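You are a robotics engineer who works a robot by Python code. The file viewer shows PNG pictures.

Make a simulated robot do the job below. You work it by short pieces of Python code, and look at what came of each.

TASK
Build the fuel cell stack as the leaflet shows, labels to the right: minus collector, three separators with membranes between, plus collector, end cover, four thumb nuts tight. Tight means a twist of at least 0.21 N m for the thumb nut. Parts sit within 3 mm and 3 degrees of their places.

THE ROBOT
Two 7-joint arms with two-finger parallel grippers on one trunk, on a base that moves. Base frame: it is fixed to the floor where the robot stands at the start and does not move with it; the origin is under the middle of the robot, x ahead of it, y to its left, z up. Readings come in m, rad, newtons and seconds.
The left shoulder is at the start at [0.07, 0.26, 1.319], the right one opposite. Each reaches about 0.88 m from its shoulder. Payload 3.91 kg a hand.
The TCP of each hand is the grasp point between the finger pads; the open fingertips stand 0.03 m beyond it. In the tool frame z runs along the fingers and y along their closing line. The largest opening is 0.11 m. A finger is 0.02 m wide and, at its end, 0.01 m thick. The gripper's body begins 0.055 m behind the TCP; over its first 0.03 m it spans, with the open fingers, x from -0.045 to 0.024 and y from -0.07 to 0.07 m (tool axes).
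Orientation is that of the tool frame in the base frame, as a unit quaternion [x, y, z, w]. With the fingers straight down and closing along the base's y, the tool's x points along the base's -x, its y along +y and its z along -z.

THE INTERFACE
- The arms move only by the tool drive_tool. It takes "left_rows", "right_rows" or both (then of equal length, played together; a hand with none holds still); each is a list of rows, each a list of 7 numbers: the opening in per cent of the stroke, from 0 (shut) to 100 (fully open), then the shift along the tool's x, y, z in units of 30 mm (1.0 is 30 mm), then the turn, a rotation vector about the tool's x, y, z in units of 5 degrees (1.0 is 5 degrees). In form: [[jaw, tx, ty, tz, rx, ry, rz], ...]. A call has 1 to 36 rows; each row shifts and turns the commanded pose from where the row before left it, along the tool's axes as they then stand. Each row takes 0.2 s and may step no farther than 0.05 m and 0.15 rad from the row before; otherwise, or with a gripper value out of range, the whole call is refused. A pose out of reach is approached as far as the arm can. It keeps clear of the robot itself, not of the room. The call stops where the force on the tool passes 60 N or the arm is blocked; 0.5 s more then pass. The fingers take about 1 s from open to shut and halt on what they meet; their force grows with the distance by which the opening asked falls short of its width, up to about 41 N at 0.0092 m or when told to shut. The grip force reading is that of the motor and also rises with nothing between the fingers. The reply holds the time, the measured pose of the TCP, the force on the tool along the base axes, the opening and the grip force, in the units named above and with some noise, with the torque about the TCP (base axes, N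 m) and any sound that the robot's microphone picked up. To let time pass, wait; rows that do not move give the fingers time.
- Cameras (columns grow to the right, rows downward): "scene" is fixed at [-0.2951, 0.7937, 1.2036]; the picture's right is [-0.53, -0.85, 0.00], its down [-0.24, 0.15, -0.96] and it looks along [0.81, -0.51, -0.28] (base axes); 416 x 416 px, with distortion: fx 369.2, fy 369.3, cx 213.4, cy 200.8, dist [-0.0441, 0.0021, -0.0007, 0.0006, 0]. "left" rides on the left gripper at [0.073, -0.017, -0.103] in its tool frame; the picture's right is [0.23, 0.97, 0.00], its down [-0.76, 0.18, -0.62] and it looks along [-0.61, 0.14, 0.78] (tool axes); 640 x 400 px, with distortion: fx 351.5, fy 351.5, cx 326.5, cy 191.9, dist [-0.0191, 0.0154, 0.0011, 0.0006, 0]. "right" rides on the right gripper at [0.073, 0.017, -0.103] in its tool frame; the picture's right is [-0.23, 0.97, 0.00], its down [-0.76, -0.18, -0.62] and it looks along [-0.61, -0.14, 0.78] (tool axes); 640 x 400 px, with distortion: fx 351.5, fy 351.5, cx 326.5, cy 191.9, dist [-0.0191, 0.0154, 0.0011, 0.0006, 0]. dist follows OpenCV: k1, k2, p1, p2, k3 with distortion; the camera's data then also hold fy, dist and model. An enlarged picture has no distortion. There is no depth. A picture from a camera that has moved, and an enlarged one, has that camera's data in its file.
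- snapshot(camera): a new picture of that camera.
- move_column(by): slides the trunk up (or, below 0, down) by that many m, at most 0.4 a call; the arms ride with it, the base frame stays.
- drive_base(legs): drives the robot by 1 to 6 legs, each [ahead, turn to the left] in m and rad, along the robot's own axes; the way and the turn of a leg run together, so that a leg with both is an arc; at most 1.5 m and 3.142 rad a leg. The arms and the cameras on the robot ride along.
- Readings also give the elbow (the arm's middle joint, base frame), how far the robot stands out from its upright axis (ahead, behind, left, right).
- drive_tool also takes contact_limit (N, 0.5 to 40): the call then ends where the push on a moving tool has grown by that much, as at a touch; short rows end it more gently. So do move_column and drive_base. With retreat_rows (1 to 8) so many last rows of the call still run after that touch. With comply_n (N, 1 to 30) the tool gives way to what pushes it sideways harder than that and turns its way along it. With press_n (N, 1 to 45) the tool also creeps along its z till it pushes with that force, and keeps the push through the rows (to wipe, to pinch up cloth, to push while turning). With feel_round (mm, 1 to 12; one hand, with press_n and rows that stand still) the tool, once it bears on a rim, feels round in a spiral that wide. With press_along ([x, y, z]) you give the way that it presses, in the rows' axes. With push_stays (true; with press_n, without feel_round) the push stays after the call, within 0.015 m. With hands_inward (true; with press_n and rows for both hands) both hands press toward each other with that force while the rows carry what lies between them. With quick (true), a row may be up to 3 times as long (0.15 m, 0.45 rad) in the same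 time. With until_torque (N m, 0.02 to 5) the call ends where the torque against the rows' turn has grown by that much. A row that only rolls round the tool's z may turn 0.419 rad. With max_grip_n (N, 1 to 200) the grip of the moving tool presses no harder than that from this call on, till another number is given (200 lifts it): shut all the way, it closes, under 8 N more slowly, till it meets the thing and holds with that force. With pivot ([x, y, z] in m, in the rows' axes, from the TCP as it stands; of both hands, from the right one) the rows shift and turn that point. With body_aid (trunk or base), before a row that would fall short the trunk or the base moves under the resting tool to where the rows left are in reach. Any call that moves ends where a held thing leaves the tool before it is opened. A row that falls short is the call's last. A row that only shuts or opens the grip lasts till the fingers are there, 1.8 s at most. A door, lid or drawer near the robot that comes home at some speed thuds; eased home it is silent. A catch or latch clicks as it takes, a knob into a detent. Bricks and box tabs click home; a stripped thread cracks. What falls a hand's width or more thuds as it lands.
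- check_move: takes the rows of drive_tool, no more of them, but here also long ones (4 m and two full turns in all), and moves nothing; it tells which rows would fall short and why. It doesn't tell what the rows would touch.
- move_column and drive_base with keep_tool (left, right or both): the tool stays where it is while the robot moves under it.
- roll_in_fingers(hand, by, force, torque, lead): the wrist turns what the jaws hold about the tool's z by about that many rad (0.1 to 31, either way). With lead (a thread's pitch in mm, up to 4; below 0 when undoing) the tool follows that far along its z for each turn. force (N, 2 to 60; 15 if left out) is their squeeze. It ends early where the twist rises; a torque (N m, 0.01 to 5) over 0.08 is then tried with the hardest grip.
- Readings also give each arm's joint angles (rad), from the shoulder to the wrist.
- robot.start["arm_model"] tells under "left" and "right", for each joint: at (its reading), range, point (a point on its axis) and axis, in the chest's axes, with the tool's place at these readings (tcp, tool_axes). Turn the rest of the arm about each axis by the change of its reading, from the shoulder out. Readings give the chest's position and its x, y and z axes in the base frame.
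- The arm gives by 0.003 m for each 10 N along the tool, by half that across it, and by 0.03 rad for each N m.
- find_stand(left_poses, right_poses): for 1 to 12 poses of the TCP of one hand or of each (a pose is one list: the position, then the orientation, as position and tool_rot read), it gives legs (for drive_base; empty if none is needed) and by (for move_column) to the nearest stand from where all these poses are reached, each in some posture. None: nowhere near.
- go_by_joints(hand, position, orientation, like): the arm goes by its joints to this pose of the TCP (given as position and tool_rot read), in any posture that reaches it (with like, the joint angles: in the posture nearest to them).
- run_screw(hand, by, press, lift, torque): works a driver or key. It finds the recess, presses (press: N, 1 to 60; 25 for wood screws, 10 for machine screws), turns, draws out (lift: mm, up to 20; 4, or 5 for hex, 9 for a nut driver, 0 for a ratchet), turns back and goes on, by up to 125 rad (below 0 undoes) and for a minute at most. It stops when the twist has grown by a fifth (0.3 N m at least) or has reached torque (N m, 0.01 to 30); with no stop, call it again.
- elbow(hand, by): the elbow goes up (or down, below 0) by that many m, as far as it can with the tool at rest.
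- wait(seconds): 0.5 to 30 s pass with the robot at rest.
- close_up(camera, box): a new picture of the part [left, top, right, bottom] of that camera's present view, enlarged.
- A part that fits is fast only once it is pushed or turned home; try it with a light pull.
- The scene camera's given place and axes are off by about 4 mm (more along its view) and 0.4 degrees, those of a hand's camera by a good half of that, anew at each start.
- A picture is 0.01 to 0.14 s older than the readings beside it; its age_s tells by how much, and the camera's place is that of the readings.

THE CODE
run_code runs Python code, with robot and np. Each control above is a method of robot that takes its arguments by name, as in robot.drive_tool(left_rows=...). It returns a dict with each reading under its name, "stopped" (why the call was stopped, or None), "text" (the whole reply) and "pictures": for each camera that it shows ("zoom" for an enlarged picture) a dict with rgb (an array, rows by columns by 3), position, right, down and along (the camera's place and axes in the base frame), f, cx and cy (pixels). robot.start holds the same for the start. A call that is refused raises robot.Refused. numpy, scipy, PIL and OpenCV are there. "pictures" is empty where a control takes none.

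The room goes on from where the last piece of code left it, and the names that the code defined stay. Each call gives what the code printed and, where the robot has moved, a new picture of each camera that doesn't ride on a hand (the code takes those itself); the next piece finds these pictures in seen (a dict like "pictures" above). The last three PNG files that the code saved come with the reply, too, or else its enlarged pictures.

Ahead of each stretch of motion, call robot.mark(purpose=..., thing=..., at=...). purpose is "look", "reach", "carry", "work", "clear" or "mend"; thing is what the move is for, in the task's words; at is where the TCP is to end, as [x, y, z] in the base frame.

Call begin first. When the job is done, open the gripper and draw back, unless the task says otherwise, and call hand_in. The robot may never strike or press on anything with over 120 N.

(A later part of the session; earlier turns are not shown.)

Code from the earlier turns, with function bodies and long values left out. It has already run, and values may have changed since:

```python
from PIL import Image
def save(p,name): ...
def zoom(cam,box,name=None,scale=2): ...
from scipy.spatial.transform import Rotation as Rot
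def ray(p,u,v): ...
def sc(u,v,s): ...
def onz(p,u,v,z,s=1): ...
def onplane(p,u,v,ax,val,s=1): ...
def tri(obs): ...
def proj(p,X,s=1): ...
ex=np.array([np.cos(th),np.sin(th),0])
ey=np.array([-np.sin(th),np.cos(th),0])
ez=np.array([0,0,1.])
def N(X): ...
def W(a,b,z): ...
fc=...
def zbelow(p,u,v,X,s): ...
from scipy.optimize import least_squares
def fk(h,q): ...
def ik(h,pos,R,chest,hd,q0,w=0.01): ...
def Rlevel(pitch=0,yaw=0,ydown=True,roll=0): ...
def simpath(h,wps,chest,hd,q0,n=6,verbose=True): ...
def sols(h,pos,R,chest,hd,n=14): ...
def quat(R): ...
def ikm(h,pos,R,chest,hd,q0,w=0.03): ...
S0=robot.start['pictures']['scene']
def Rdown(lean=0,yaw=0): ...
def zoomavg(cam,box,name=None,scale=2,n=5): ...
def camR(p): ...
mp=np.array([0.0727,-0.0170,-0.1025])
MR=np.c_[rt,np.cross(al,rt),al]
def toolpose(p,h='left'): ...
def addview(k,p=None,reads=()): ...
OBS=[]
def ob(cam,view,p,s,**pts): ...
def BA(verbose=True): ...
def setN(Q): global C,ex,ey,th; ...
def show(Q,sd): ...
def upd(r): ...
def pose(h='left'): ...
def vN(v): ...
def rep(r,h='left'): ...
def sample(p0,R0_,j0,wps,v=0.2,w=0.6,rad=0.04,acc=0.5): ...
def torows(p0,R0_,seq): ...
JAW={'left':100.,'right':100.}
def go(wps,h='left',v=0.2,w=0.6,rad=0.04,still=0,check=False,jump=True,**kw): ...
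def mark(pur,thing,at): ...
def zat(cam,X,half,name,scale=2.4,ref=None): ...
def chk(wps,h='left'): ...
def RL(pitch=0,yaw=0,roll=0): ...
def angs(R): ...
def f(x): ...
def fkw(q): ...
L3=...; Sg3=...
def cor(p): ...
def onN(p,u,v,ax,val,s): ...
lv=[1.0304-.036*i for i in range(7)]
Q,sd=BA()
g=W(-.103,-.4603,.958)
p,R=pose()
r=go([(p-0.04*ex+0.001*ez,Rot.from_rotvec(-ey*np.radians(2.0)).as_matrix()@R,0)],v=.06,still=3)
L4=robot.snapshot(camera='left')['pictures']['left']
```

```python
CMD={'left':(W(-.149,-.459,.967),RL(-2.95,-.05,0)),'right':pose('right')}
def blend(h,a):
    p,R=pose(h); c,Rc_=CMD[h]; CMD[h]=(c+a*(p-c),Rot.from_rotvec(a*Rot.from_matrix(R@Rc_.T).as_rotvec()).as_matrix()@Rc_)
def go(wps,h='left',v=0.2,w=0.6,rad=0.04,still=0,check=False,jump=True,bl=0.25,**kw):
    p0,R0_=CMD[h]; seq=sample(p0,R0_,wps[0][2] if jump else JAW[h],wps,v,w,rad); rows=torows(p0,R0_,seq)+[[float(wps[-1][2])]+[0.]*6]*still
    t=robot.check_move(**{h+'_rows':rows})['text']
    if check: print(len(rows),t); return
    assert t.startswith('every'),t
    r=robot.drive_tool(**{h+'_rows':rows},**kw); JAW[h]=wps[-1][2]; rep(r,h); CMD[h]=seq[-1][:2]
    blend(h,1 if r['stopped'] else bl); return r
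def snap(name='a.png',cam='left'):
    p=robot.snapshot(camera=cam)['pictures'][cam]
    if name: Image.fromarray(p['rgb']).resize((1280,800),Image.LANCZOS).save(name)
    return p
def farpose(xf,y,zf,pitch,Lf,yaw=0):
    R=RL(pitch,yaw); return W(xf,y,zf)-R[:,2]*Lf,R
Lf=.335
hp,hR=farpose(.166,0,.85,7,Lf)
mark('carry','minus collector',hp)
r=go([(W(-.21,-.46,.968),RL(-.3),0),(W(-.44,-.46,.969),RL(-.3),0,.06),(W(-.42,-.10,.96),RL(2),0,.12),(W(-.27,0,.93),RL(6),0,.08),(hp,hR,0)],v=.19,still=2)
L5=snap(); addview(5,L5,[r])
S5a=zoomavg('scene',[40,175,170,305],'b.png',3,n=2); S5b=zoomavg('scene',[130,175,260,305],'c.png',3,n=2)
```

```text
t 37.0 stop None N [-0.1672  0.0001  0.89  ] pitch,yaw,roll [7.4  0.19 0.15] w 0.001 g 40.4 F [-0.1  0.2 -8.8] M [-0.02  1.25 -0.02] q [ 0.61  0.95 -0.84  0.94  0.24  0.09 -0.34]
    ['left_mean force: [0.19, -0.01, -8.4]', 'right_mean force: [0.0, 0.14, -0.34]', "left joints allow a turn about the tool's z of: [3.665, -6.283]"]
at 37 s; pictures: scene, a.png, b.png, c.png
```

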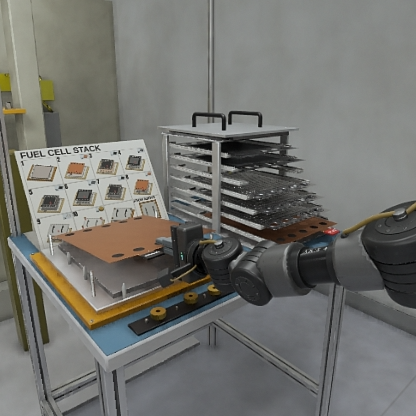

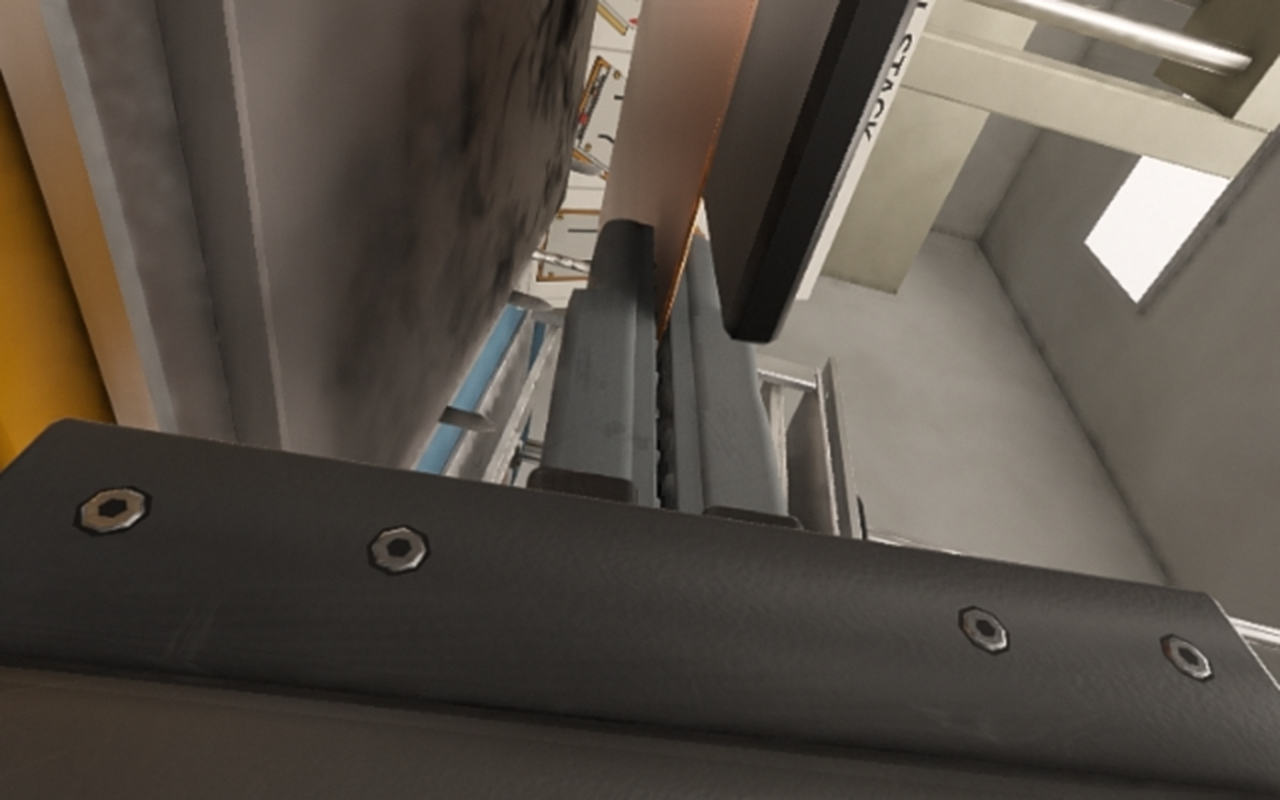

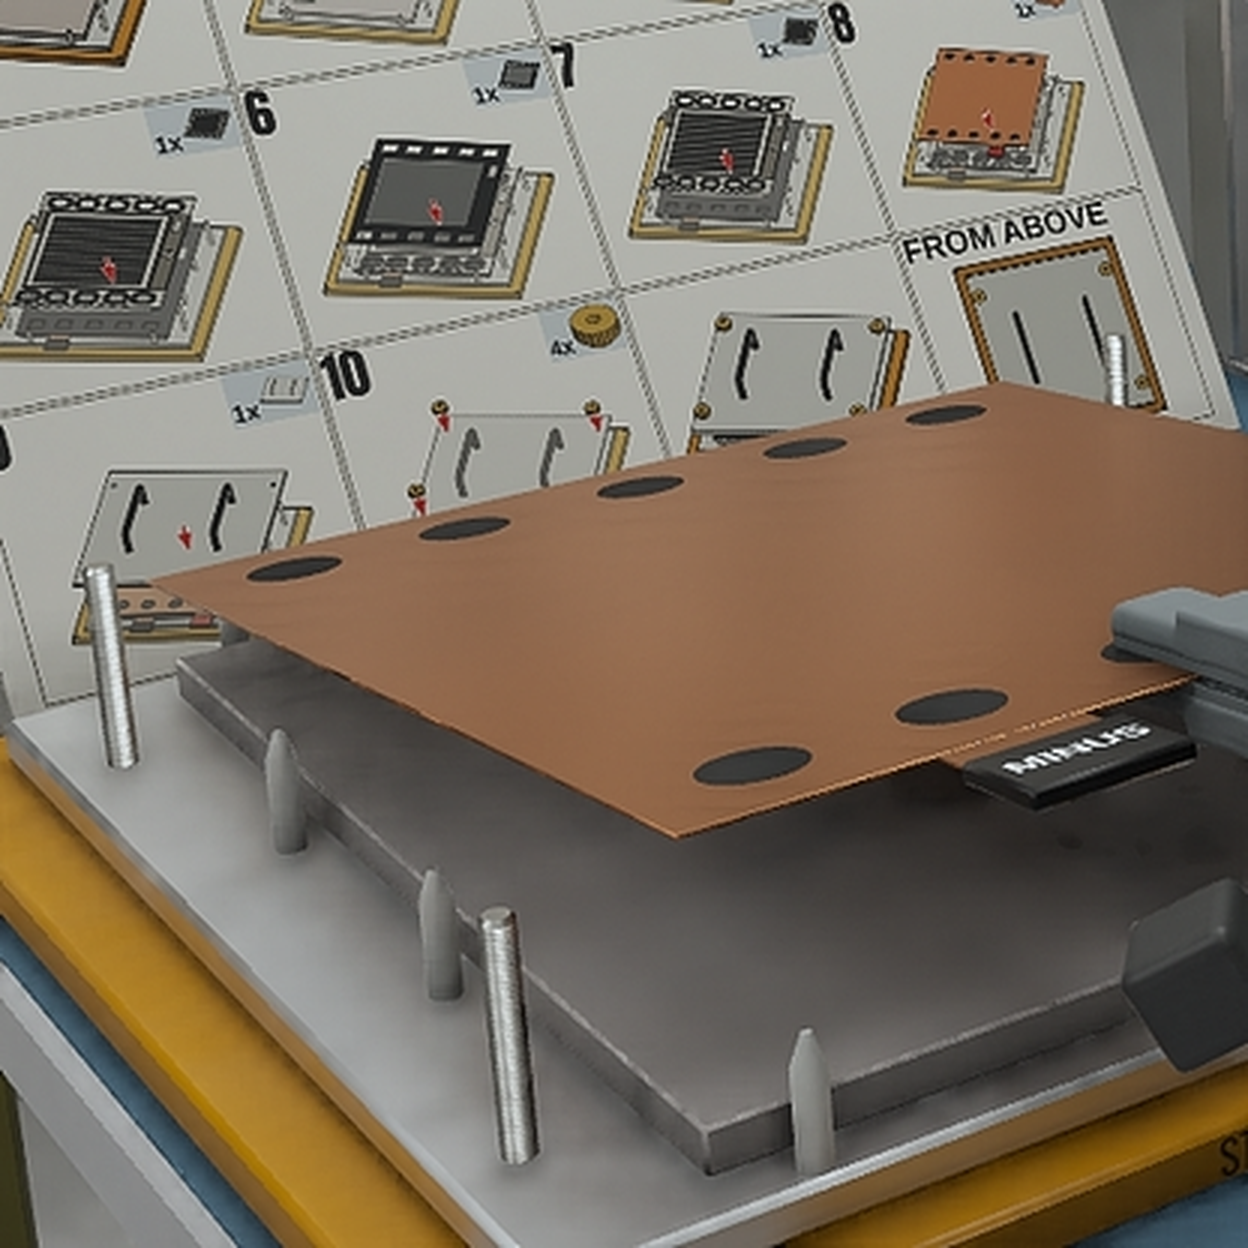

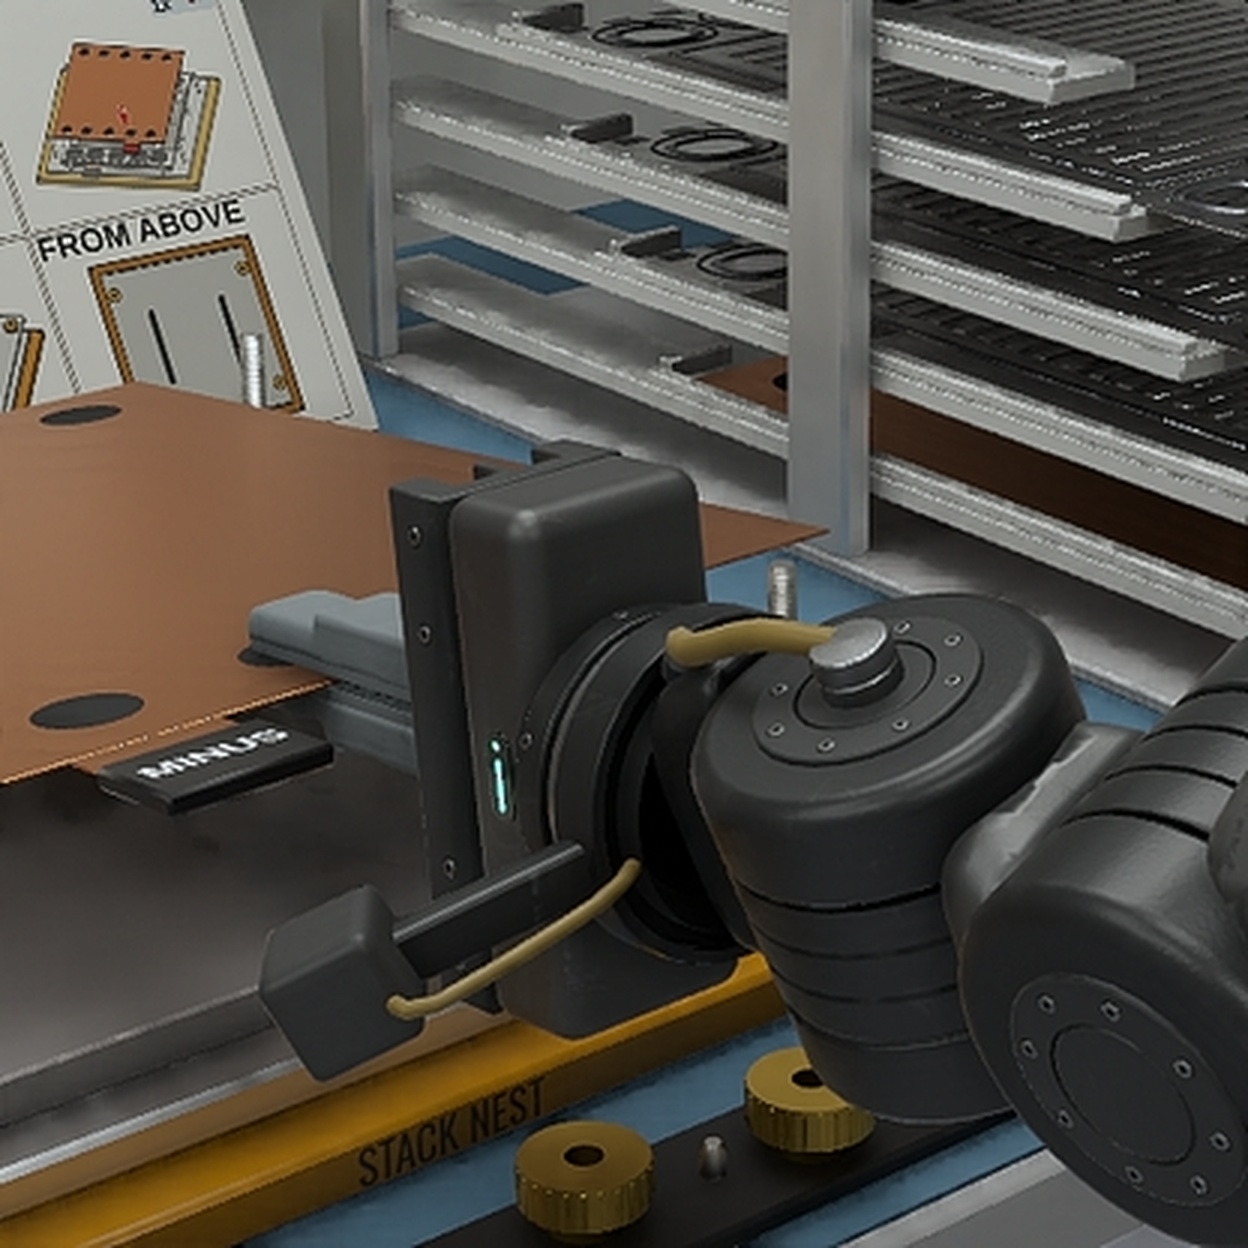

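```python
ob('L',5,L5,2,pRF=(552,307,1.5),pRN=(494,426,1.5)); ob('S',5,S5b,3,t1=(416,536,2),t2=(425,633,2),t4=(450,868,2))
Q,sd=BA(); setN(Q); print(Q['nest'],Q['S'],Q['L'],Q[('v',5)])
def fitplate(obs,x0,size=(.34,.27),free=False,pri=None,label=''):
    sg=dict(FL=(1,1),FR=(1,-1),NL=(-1,1),NR=(-1,-1))
    def cs(x):
        R=Rot.from_euler('ZYX',[x[4],x[3],x[5]],degrees=True).as_matrix(); L=x[6] if free else size[0]
        return {k:x[:3]+R@np.array([a*L/2,b*size[1]/2,0]) for k,(a,b) in sg.items()}
    cp=[cor(o[0]) for o in obs]
    def f(x):
        c=cs(x); out=[proj(q,W(*c[k]),s)-np.array(uv) for q,(p,s,k,uv) in zip(cp,obs)]
        if pri is not None: out.append((x[:6]-np.array(x0[:6]))/np.array(pri))
        return np.concatenate(out)
    s=least_squares(f,np.r_[x0,size[0]] if free else np.array(x0,float),x_scale=[1e-3]*3+[.1]*3+([1e-3] if free else []))
    print(label,'centre,pitch,yaw,roll',s.x,'res',np.round(s.fun,1)); print('   ',cs(s.x)); return s.x
o5=[(S5a,3,'FL',(152,583)),(S5a,3,'FR',(1003,380)),(S5a,3,'NL',(679,834)),(S5b,3,'NR',(831,529))]
fitplate(o5,[0,0,.87,7,0,0]); fitplate(o5,[0,0,.87,7,0,0],free=True)
p,R=pose(); c=N(p+R[:,2]*.165); print(c)
fitplate(o5,[c[0],c[1],c[2]+.0005,7.4,.19,.15],pri=[.01,.01,.0007,.2,1,.2])
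```

```text
out ('L', 0, 'pRF') [0.5561 2.31  ]
out ('S', 5, 't4') [ 4.1742 45.0742]
rms 2.8431808798987674
[0.0034 0.0014 0.002  0.1752 0.1102 0.05   0.1402 0.8382 0.1298 0.1562
 0.8626 0.1647 0.1296 0.8169] [ 0.0032 -0.0009 -0.0015 -0.0011  0.0024  0.0027] [-0.002   0.0011  0.0029 -0.0033 -0.0026  0.001 ] [ 0.     -0.0001 -0.      0.0001 -0.0003 -0.0003]
 centre,pitch,yaw,roll [-0.0035 -0.0014  0.8661  8.0637  0.1884 -0.0258] res [-1.5 -1.1  2.1  1.3  0.9  0.9 -1.4 -1.1]
    {'FL': array([0.1644, 0.1342, 0.8422]), 'FR': array([ 0.1653, -0.1358,  0.8423]), 'NL': array([-0.1723,  0.1331,  0.8899]), 'NR': array([-0.1714, -0.1369,  0.89  ])}
 centre,pitch,yaw,roll [-0.0003 -0.0027  0.8649  8.2331 -0.0967 -0.1453  0.3451] res [-0.1 -1.4  0.2  1.6  0.2  1.  -0.3 -1.2]
    {'FL': array([0.1706, 0.1321, 0.8398]), 'FR': array([ 0.1703, -0.1379,  0.8405]), 'NL': array([-0.1709,  0.1326,  0.8892]), 'NR': array([-0.1713, -0.1374,  0.8899])}
[-0.0037  0.0006  0.8687]
 centre,pitch,yaw,roll [-0.0045 -0.0009  0.8666  8.0378  0.1886 -0.0084] res [-2.4 -1.9  2.2  0.7  0.6  0.9 -0.2 -1.2 -0.1 -0.2 -3.7  3.2 -0.  -0.8]
    {'FL': array([0.1634, 0.1346, 0.8428]), 'FR': array([ 0.1643, -0.1354,  0.8429]), 'NL': array([-0.1732,  0.1335,  0.8904]), 'NR': array([-0.1723, -0.1365,  0.8904])}
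at 37 s; pictures: none, as the robot has not moved
```

```python
OBS[:]=[o for o in OBS if not(o[1]==5 and o[2]=='t4')]; ob('S',5,S5b,3,t3=(450,868,2))
Q,sd=BA(); setN(Q); print(Q['nest'],Q['S'],Q['L'])
def crops(Xs,name,half=45,k=5,cam='scene',ref=None,cols=None,gain=1):
    """6x pictures round the given base points, tiled; returns per-tile camera dicts (tile pixel coords, scale k)"""
    ps=[];ims=[]
    for X in Xs:
        p=zat(cam,X,35 if cam=='scene' else 54,None,ref=ref); u,v=proj(cor(p),X); u0,v0=int(round(u))-half,int(round(v))-half
        im=Image.fromarray(np.clip(p['rgb']*float(gain),0,255).astype(np.uint8)).crop((u0,v0,u0+2*half,v0+2*half)).resize((2*half*k,2*half*k),Image.BICUBIC); ims.append(im); ps.append((p,u0,v0))
    cols=cols or (2 if len(Xs)<=4 else 3); T_=2*half*k; out=Image.new('RGB',(T_*cols,T_*((len(Xs)+cols-1)//cols))); res=[]
    for i,(im,(p,u0,v0)) in enumerate(zip(ims,ps)):
        out.paste(im,((i%cols)*T_,(i//cols)*T_)); q=dict(p); q['cx']=p['cx']-u0+(i%cols)*2*half; q['cy']=p['cy']-v0+(i//cols)*2*half; res.append(q)
    out.save(name); return res
cp=crops([W(.1644,.1342,.8422),W(.1653,-.1358,.8423),W(-.1723,.1331,.8899),W(-.1714,-.1369,.89)],'a.png')
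```

```text
out ('L', 0, 'pRF') [0.5761 2.306 ]
rms 0.4775532105187992
[0.0034 0.0013 0.0014 0.1752 0.1102 0.05   0.1402 0.8385 0.1297 0.1562
 0.8629 0.1647 0.1296 0.8172] [ 0.0035 -0.0005 -0.0014 -0.001   0.0023  0.0021] [-0.0019  0.001   0.0026 -0.0036 -0.0025  0.0013]
at 37 s; pictures: a.png
```

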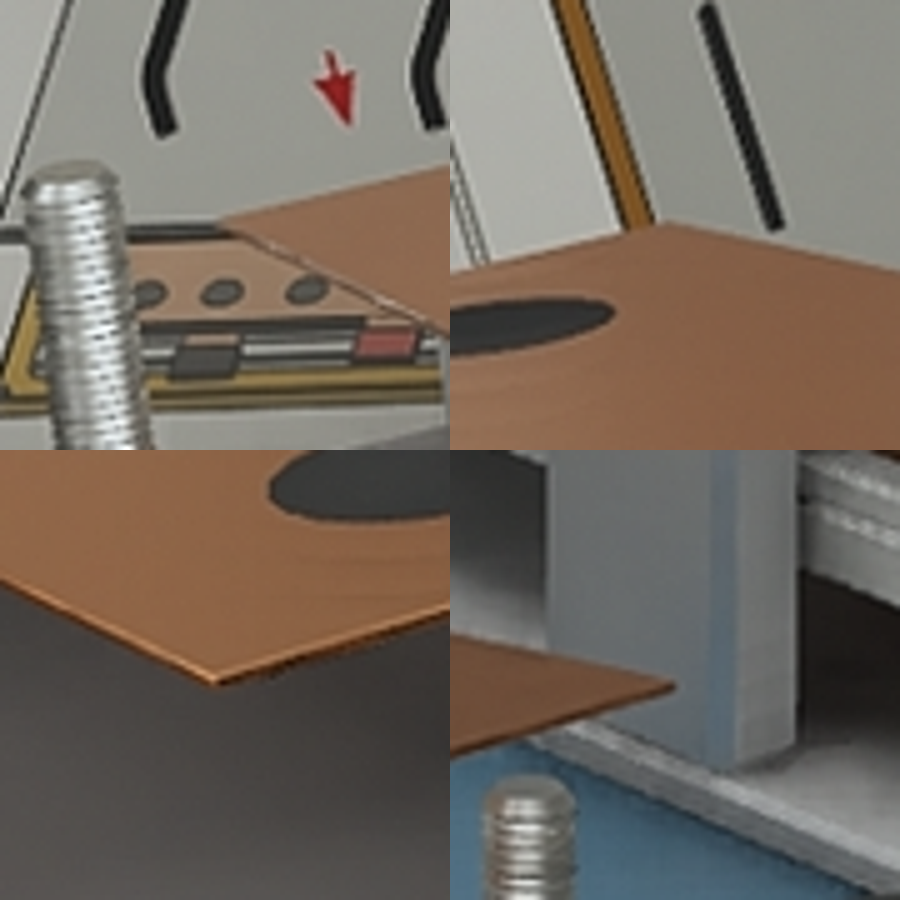

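```python
o5=[(cp[0],5,'FL',(217,221)),(cp[1],5,'FR',(667,222)),(cp[2],5,'NL',(218,680)),(cp[3],5,'NR',(677,681))]
fitplate(o5,[0,0,.87,7,0,0]); fitplate(o5,[0,0,.87,7,0,0],free=True);
```

```text
centre,pitch,yaw,roll [-0.0049 -0.      0.867   7.9775  0.2425  0.0526] res [-1.4 -0.2  1.9  0.2  0.7  0.2 -1.1 -0.2]
    {'FL': array([0.1629, 0.1357, 0.8436]), 'FR': array([ 0.164 , -0.1343,  0.8433]), 'NL': array([-0.1738,  0.1343,  0.8908]), 'NR': array([-0.1727, -0.1357,  0.8905])}
 centre,pitch,yaw,roll [-0.0039 -0.0004  0.8667  8.0309  0.1526  0.0148  0.3416] res [-0.  -0.4  0.1  0.5  0.   0.3 -0.1 -0.4]
    {'FL': array([0.1648, 0.135 , 0.8428]), 'FR': array([ 0.1655, -0.135 ,  0.8428]), 'NL': array([-0.1734,  0.1341,  0.8906]), 'NR': array([-0.1727, -0.1359,  0.8905])}
at 37 s; pictures: none, as the robot has not moved
```

```python
c,Rc_=CMD['left']; print(N(c),angs(Rc_))
Rt=Rot.from_rotvec(ez*np.radians(-.2)).as_matrix()@Rc_
t1=c+.0035*ex+.0006*ey-.016*ez; t2=c+.0062*ex+.0006*ey-.0275*ez
mark('carry','minus collector',t2)
r=go([(t1,Rt,0),(t2,Rt,0)],v=.035,still=2)
L6=snap(); S6=zoomavg('scene',[40,195,170,325],'b.png',3,n=2)
```

```text
[-0.1668  0.0001  0.8906] [7.1  0.04 0.04]
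t 39.5 stop None N [-0.1599  0.0001  0.8628] pitch,yaw,roll [ 7.07 -0.28 -0.02] w 0.001 g 40.9 F [-1.6 -0.9 -7.7] M [-0.01  1.04  0.01] q [ 0.65  0.87 -0.87  0.77  0.27  0.19 -0.34]
    ['left_mean force: [-1.24, -0.38, -7.48]', 'right_mean force: [-0.29, 0.12, 0.26]', "left joints allow a turn about the tool's z of: [3.84, -6.283]"]
at 40 s; pictures: scene, a.png, b.png
```

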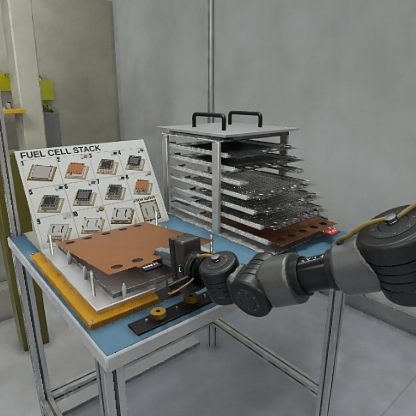

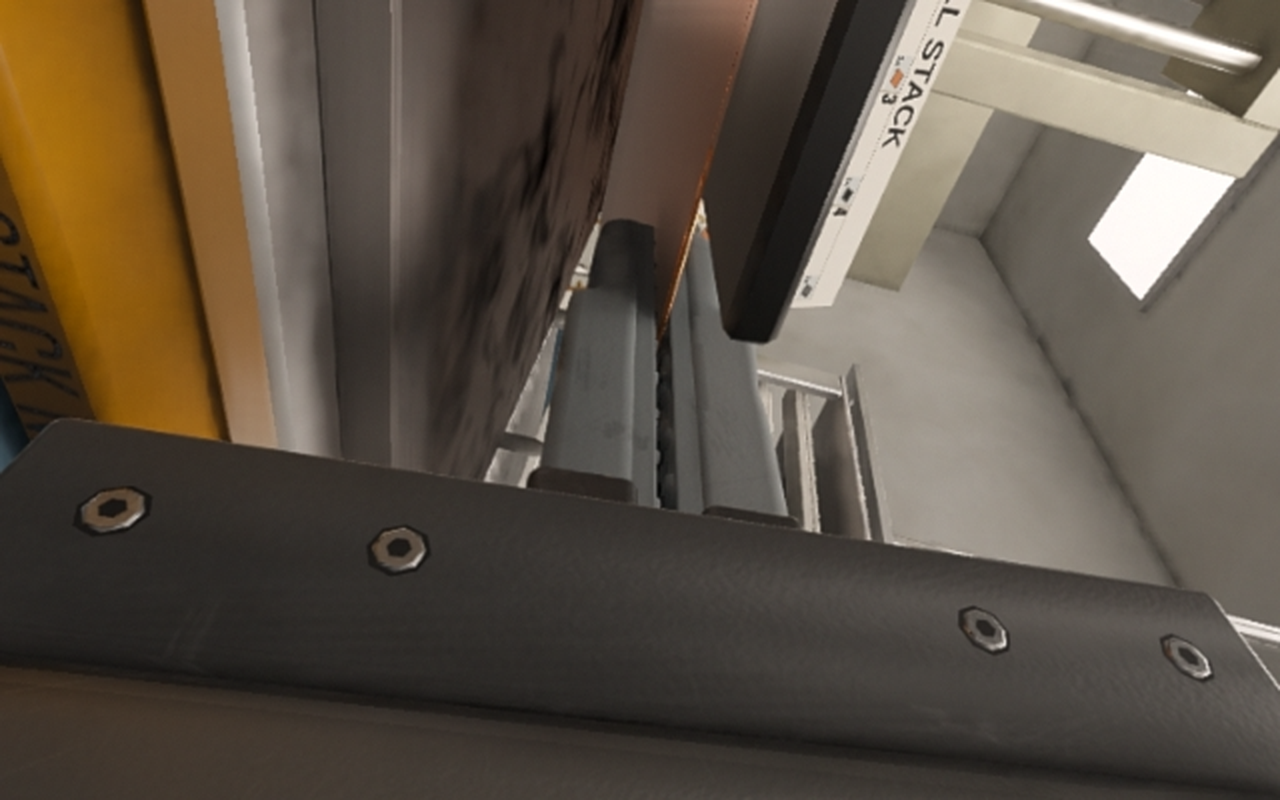

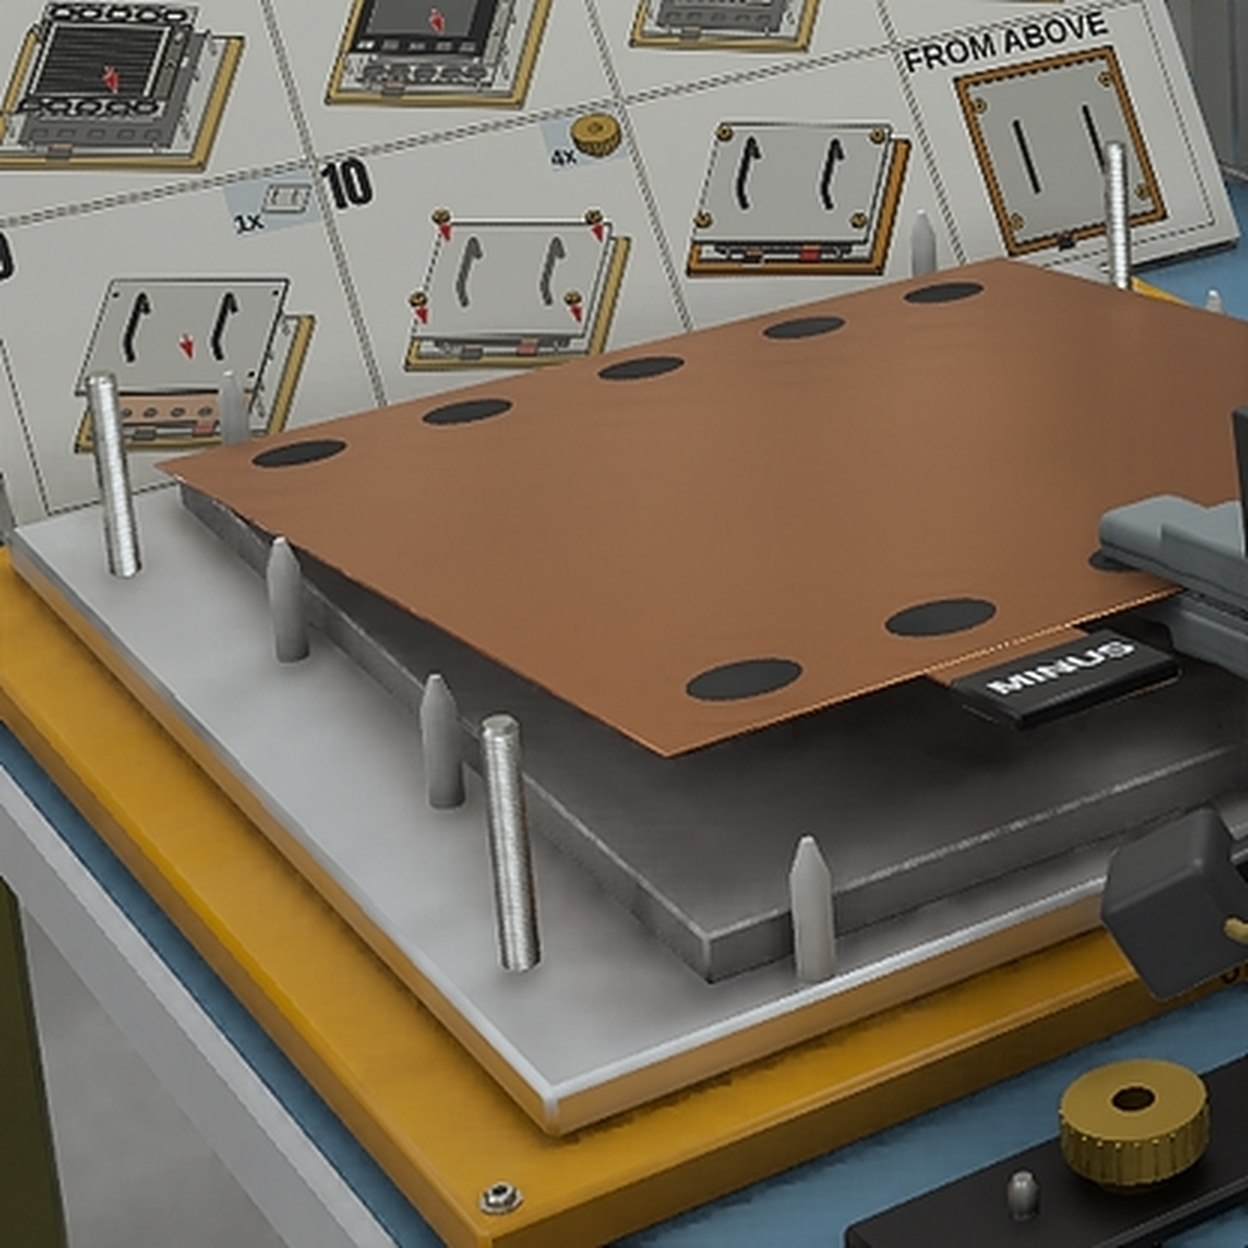

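```python
def lowf(x,y,z,o,pitch,yaw=0):
    R=RL(pitch,yaw); return (W(x,y,z)+R[:,1]*o/2,R,o/.11*100)
c=N(CMD['left'][0])
wp=[lowf(c[0]-.0015,c[1],.851,.024,7,-.2),lowf(c[0]-.003,c[1],.8338,.066,3.5,-.1)]
mark('carry','minus collector',wp[-1][0])
r=go(wp,v=.02,w=.1,jump=False,still=2)
L6=snap(); S6=zoomavg('scene',[40,195,170,325],'b.png',3,n=2)
```

```text
t 41.5 stop None N [-0.1613 -0.001   0.8688] pitch,yaw,roll [ 3.45 -0.23  0.02] w 0.0645 g 1.9 F [ 0.9 -0.3 -4.1] M [-0.03 -0.04 -0.03] q [ 0.61  0.83 -0.74  0.73  0.27  0.27 -0.43]
    ['left_mean force: [1.35, 0.38, -4.83]', 'right_mean force: [-0.28, 0.1, 0.05]', "left joints allow a turn about the tool's z of: [3.84, -6.283]"]
at 42 s; pictures: scene, a.png, b.png
```

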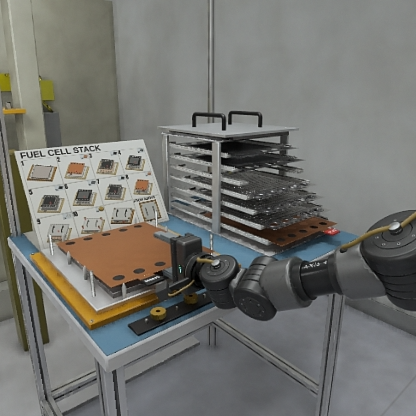

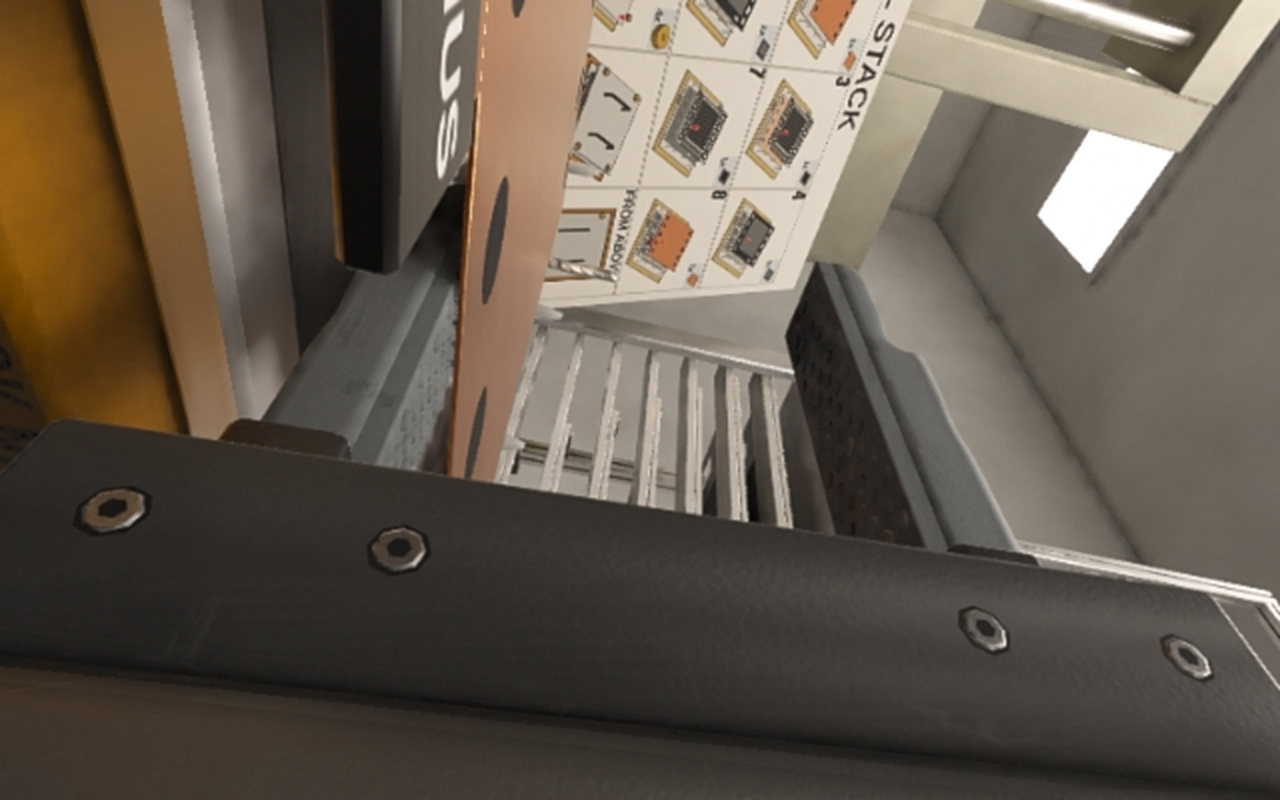

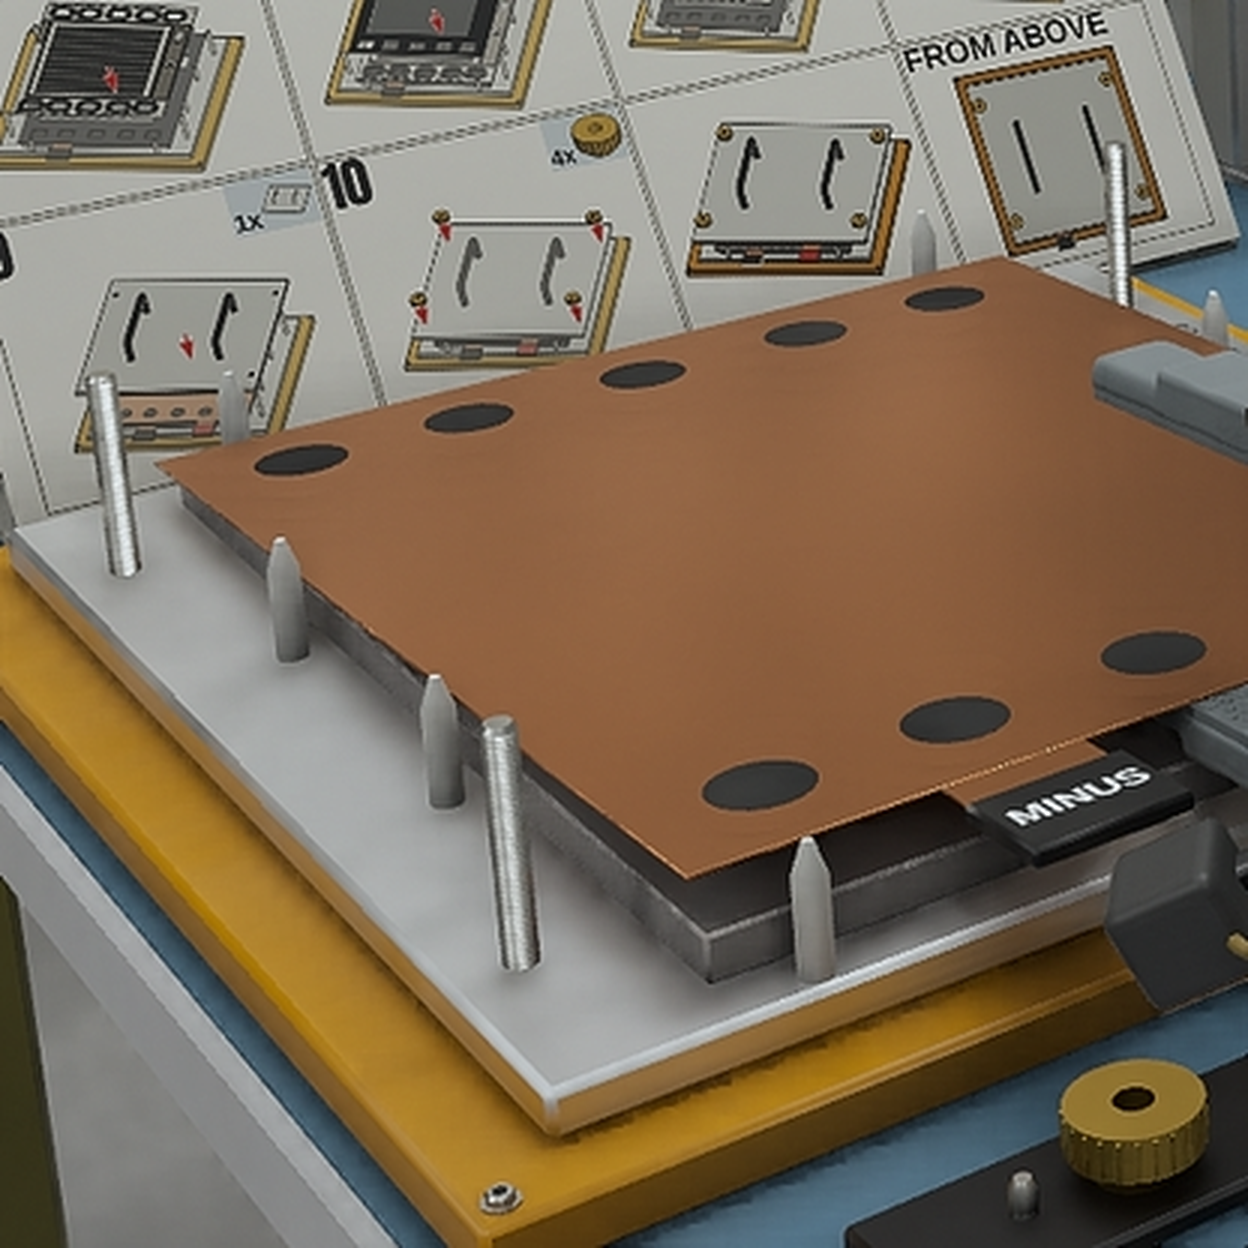

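```python
print(onN(S6,687,876,1,.135,3),onN(S6,687,876,0,-.17,3))
c,Rc_=CMD['left']; print(N(c))
wp=[(c-.0035*ez-.001*ex,Rc_,60,.002),(c-.0062*ez-.007*ex,Rc_,60,.002),(c-.0062*ez-.018*ex,Rc_,60)]
mark('clear','minus collector',c-.06*ex)
r=go(wp,v=.02,w=.1,still=2,bl=0)
L6=snap(); S6=zoomavg('scene',[90,250,170,320],'b.png',3,n=2)
```

```text
[-0.1699  0.135   0.837 ] [-0.17    0.1351  0.8371]
[-0.1614  0.0001  0.8673]
t 43.6 stop None N [-0.1771 -0.0013  0.8648] pitch,yaw,roll [ 2.7  -0.41  0.02] w 0.0671 g 0.3 F [ 7.  -0.5  0. ] M [ 0.01 -0.45  0.01] q [ 0.54  0.85 -0.72  0.81  0.31  0.24 -0.42]
    ['left_mean force: [7.43, 0.45, -0.26]', 'right_mean force: [0.05, 0.47, 0.16]', "left joints allow a turn about the tool's z of: [3.665, -6.283]"]
at 44 s; pictures: scene, a.png, b.png
```

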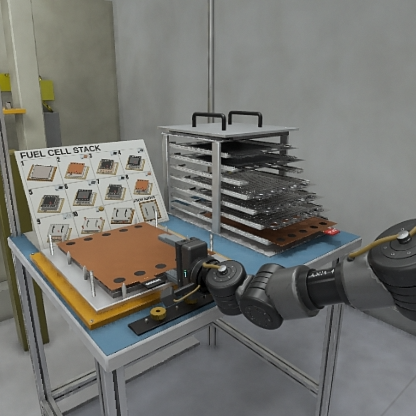

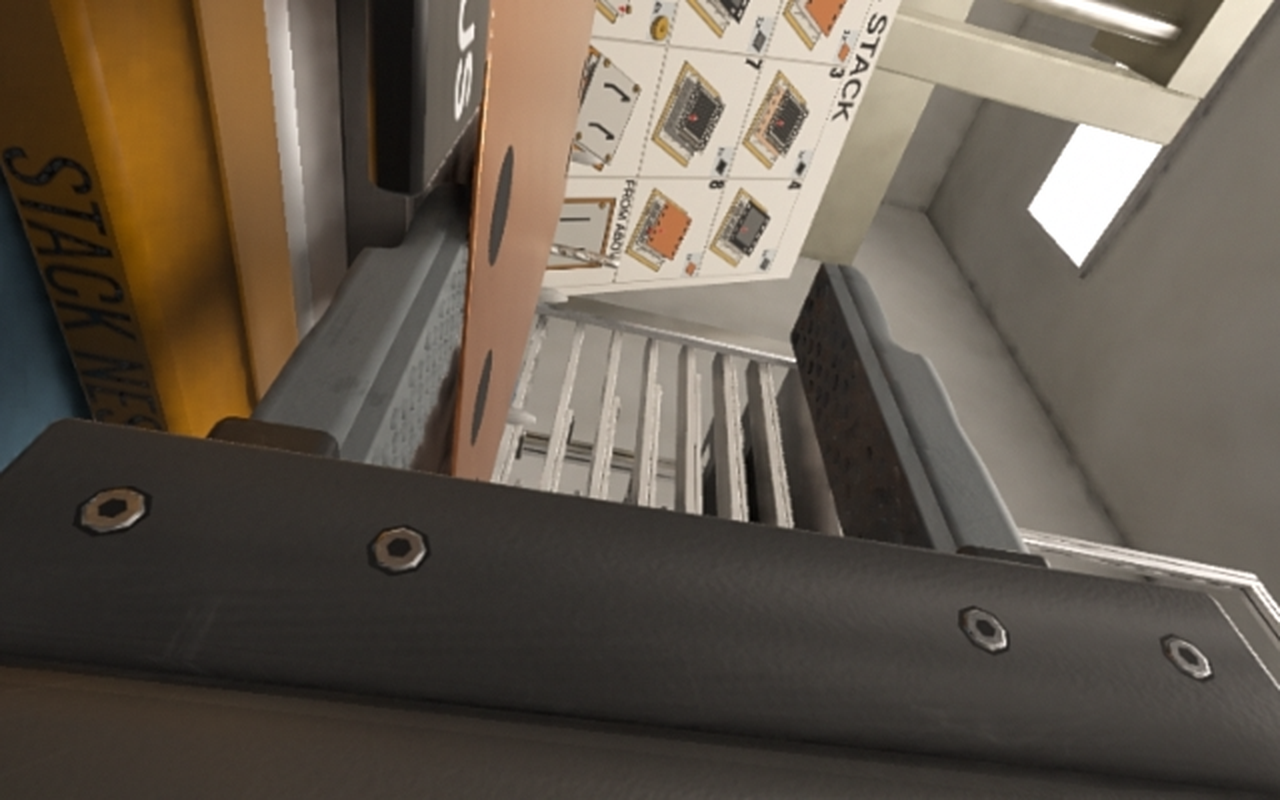

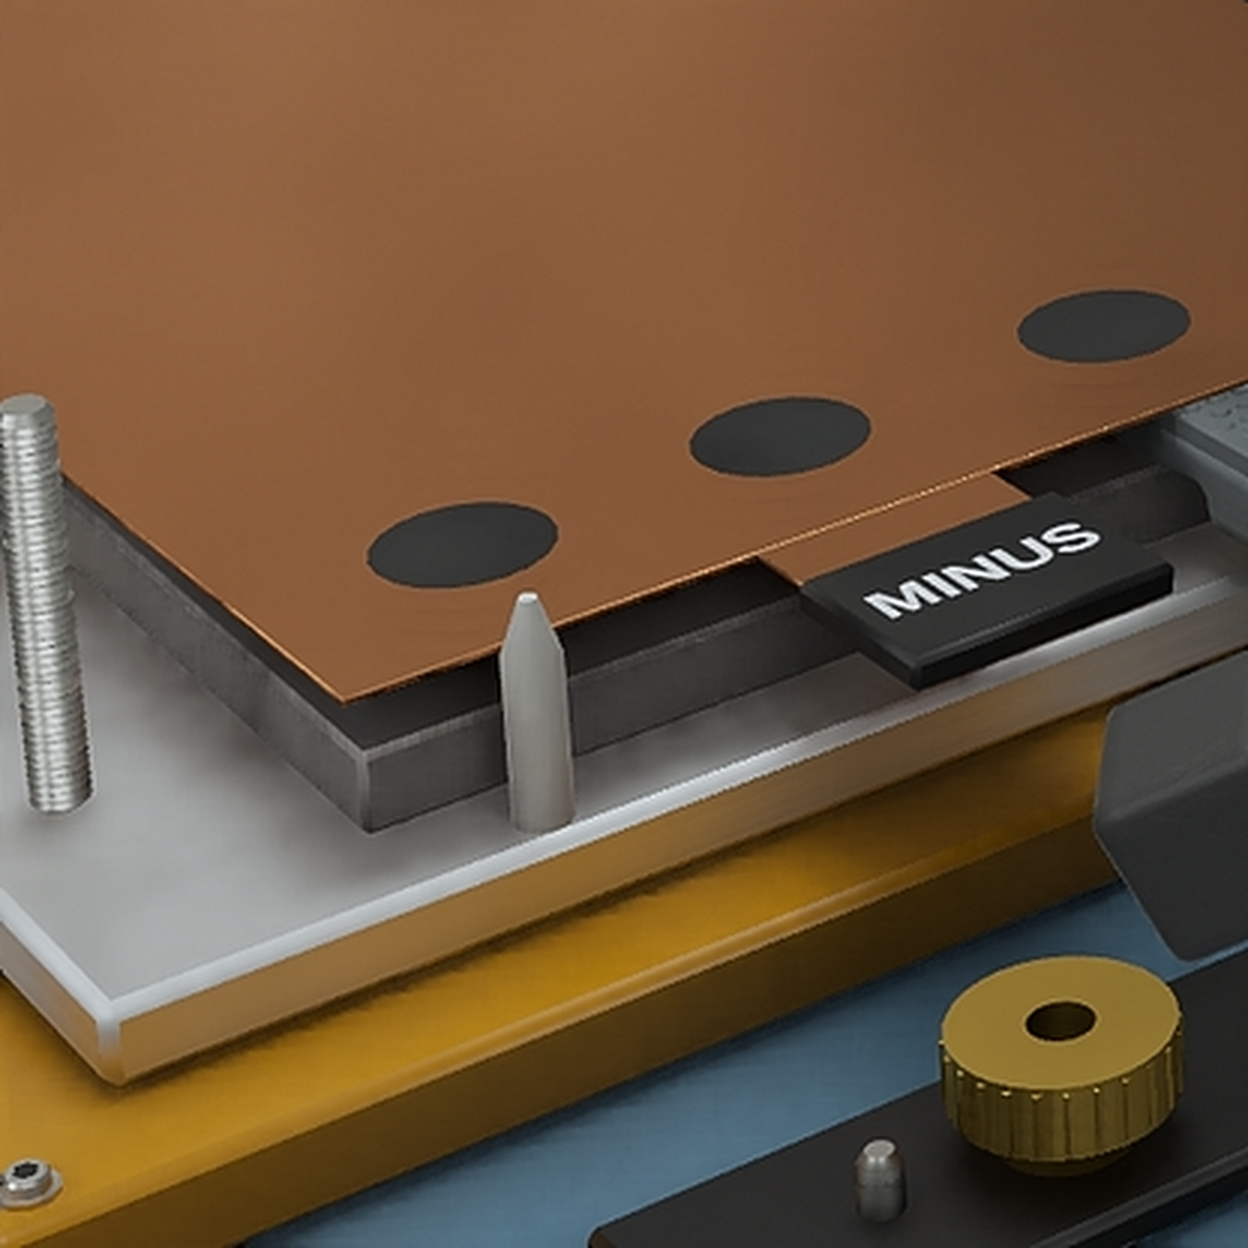

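```python
def go2(parts,h='left',still=0,bl=.25,**kw):
    """several legs with own speeds in one call"""
    p0,R0_=CMD[h]; seq=[]; p,R,j=p0,R0_,JAW[h]
    for wps,o in parts:
        s=sample(p,R,j,wps,**o); seq+=s; p,R,j=s[-1]
    rows=torows(p0,R0_,seq)+[[float(j)]+[0.]*6]*still; print('rows',len(rows))
    t=robot.check_move(**{h+'_rows':rows})['text']; assert t.startswith('every'),t
    r=robot.drive_tool(**{h+'_rows':rows},**kw); JAW[h]=j; rep(r,h); CMD[h]=(p,R); blend(h,1 if r['stopped'] else bl); return r
c,Rc_=CMD['left']
mark('clear','minus collector',c-.04*ex)
r=go([(c-.04*ex+.0005*ez,Rc_,60)],v=.035,bl=0)
g=W(-.146,-.4588,.9226)
mark('reach','first separator',g)
r=go([(W(-.26,-.02,.90),RL(2),50),(W(-.28,-.3,.925),RL(),18,.08),(W(-.25,-.4588,.9226),RL(),18,.05),(g,RL(),18)],v=.2,jump=False)
L6=snap(); S6=zoomavg('scene',[40,185,230,335],'b.png',3,n=2); zoomavg('scene',[200,150,330,230],'c.png',3,n=2);
```

```text
t 46.6 stop None N [-0.2186 -0.0001  0.8602] pitch,yaw,roll [ 3.56 -0.12  0.03] w 0.067 g 0.0 F [-1.   0.6 -0.3] M [ 0.03 -0.01 -0.02] q [ 0.38  0.95 -0.69  1.02  0.38  0.14 -0.39]
    ["left joints allow a turn about the tool's z of: [3.491, -6.283]"]
t 51.2 stop None N [-0.1461 -0.4591  0.9205] pitch,yaw,roll [0.17 0.05 0.07] w 0.0191 g 0.1 F [0.1 0.3 0.4] M [ 0.01 -0.05 -0.01] q [ 0.66  0.19 -0.82  1.18  0.69 -0.39 -1.12]
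    ["left joints allow a turn about the tool's z of: [3.665, -2.618]"]
at 51 s; pictures: scene, a.png, b.png, c.png
```

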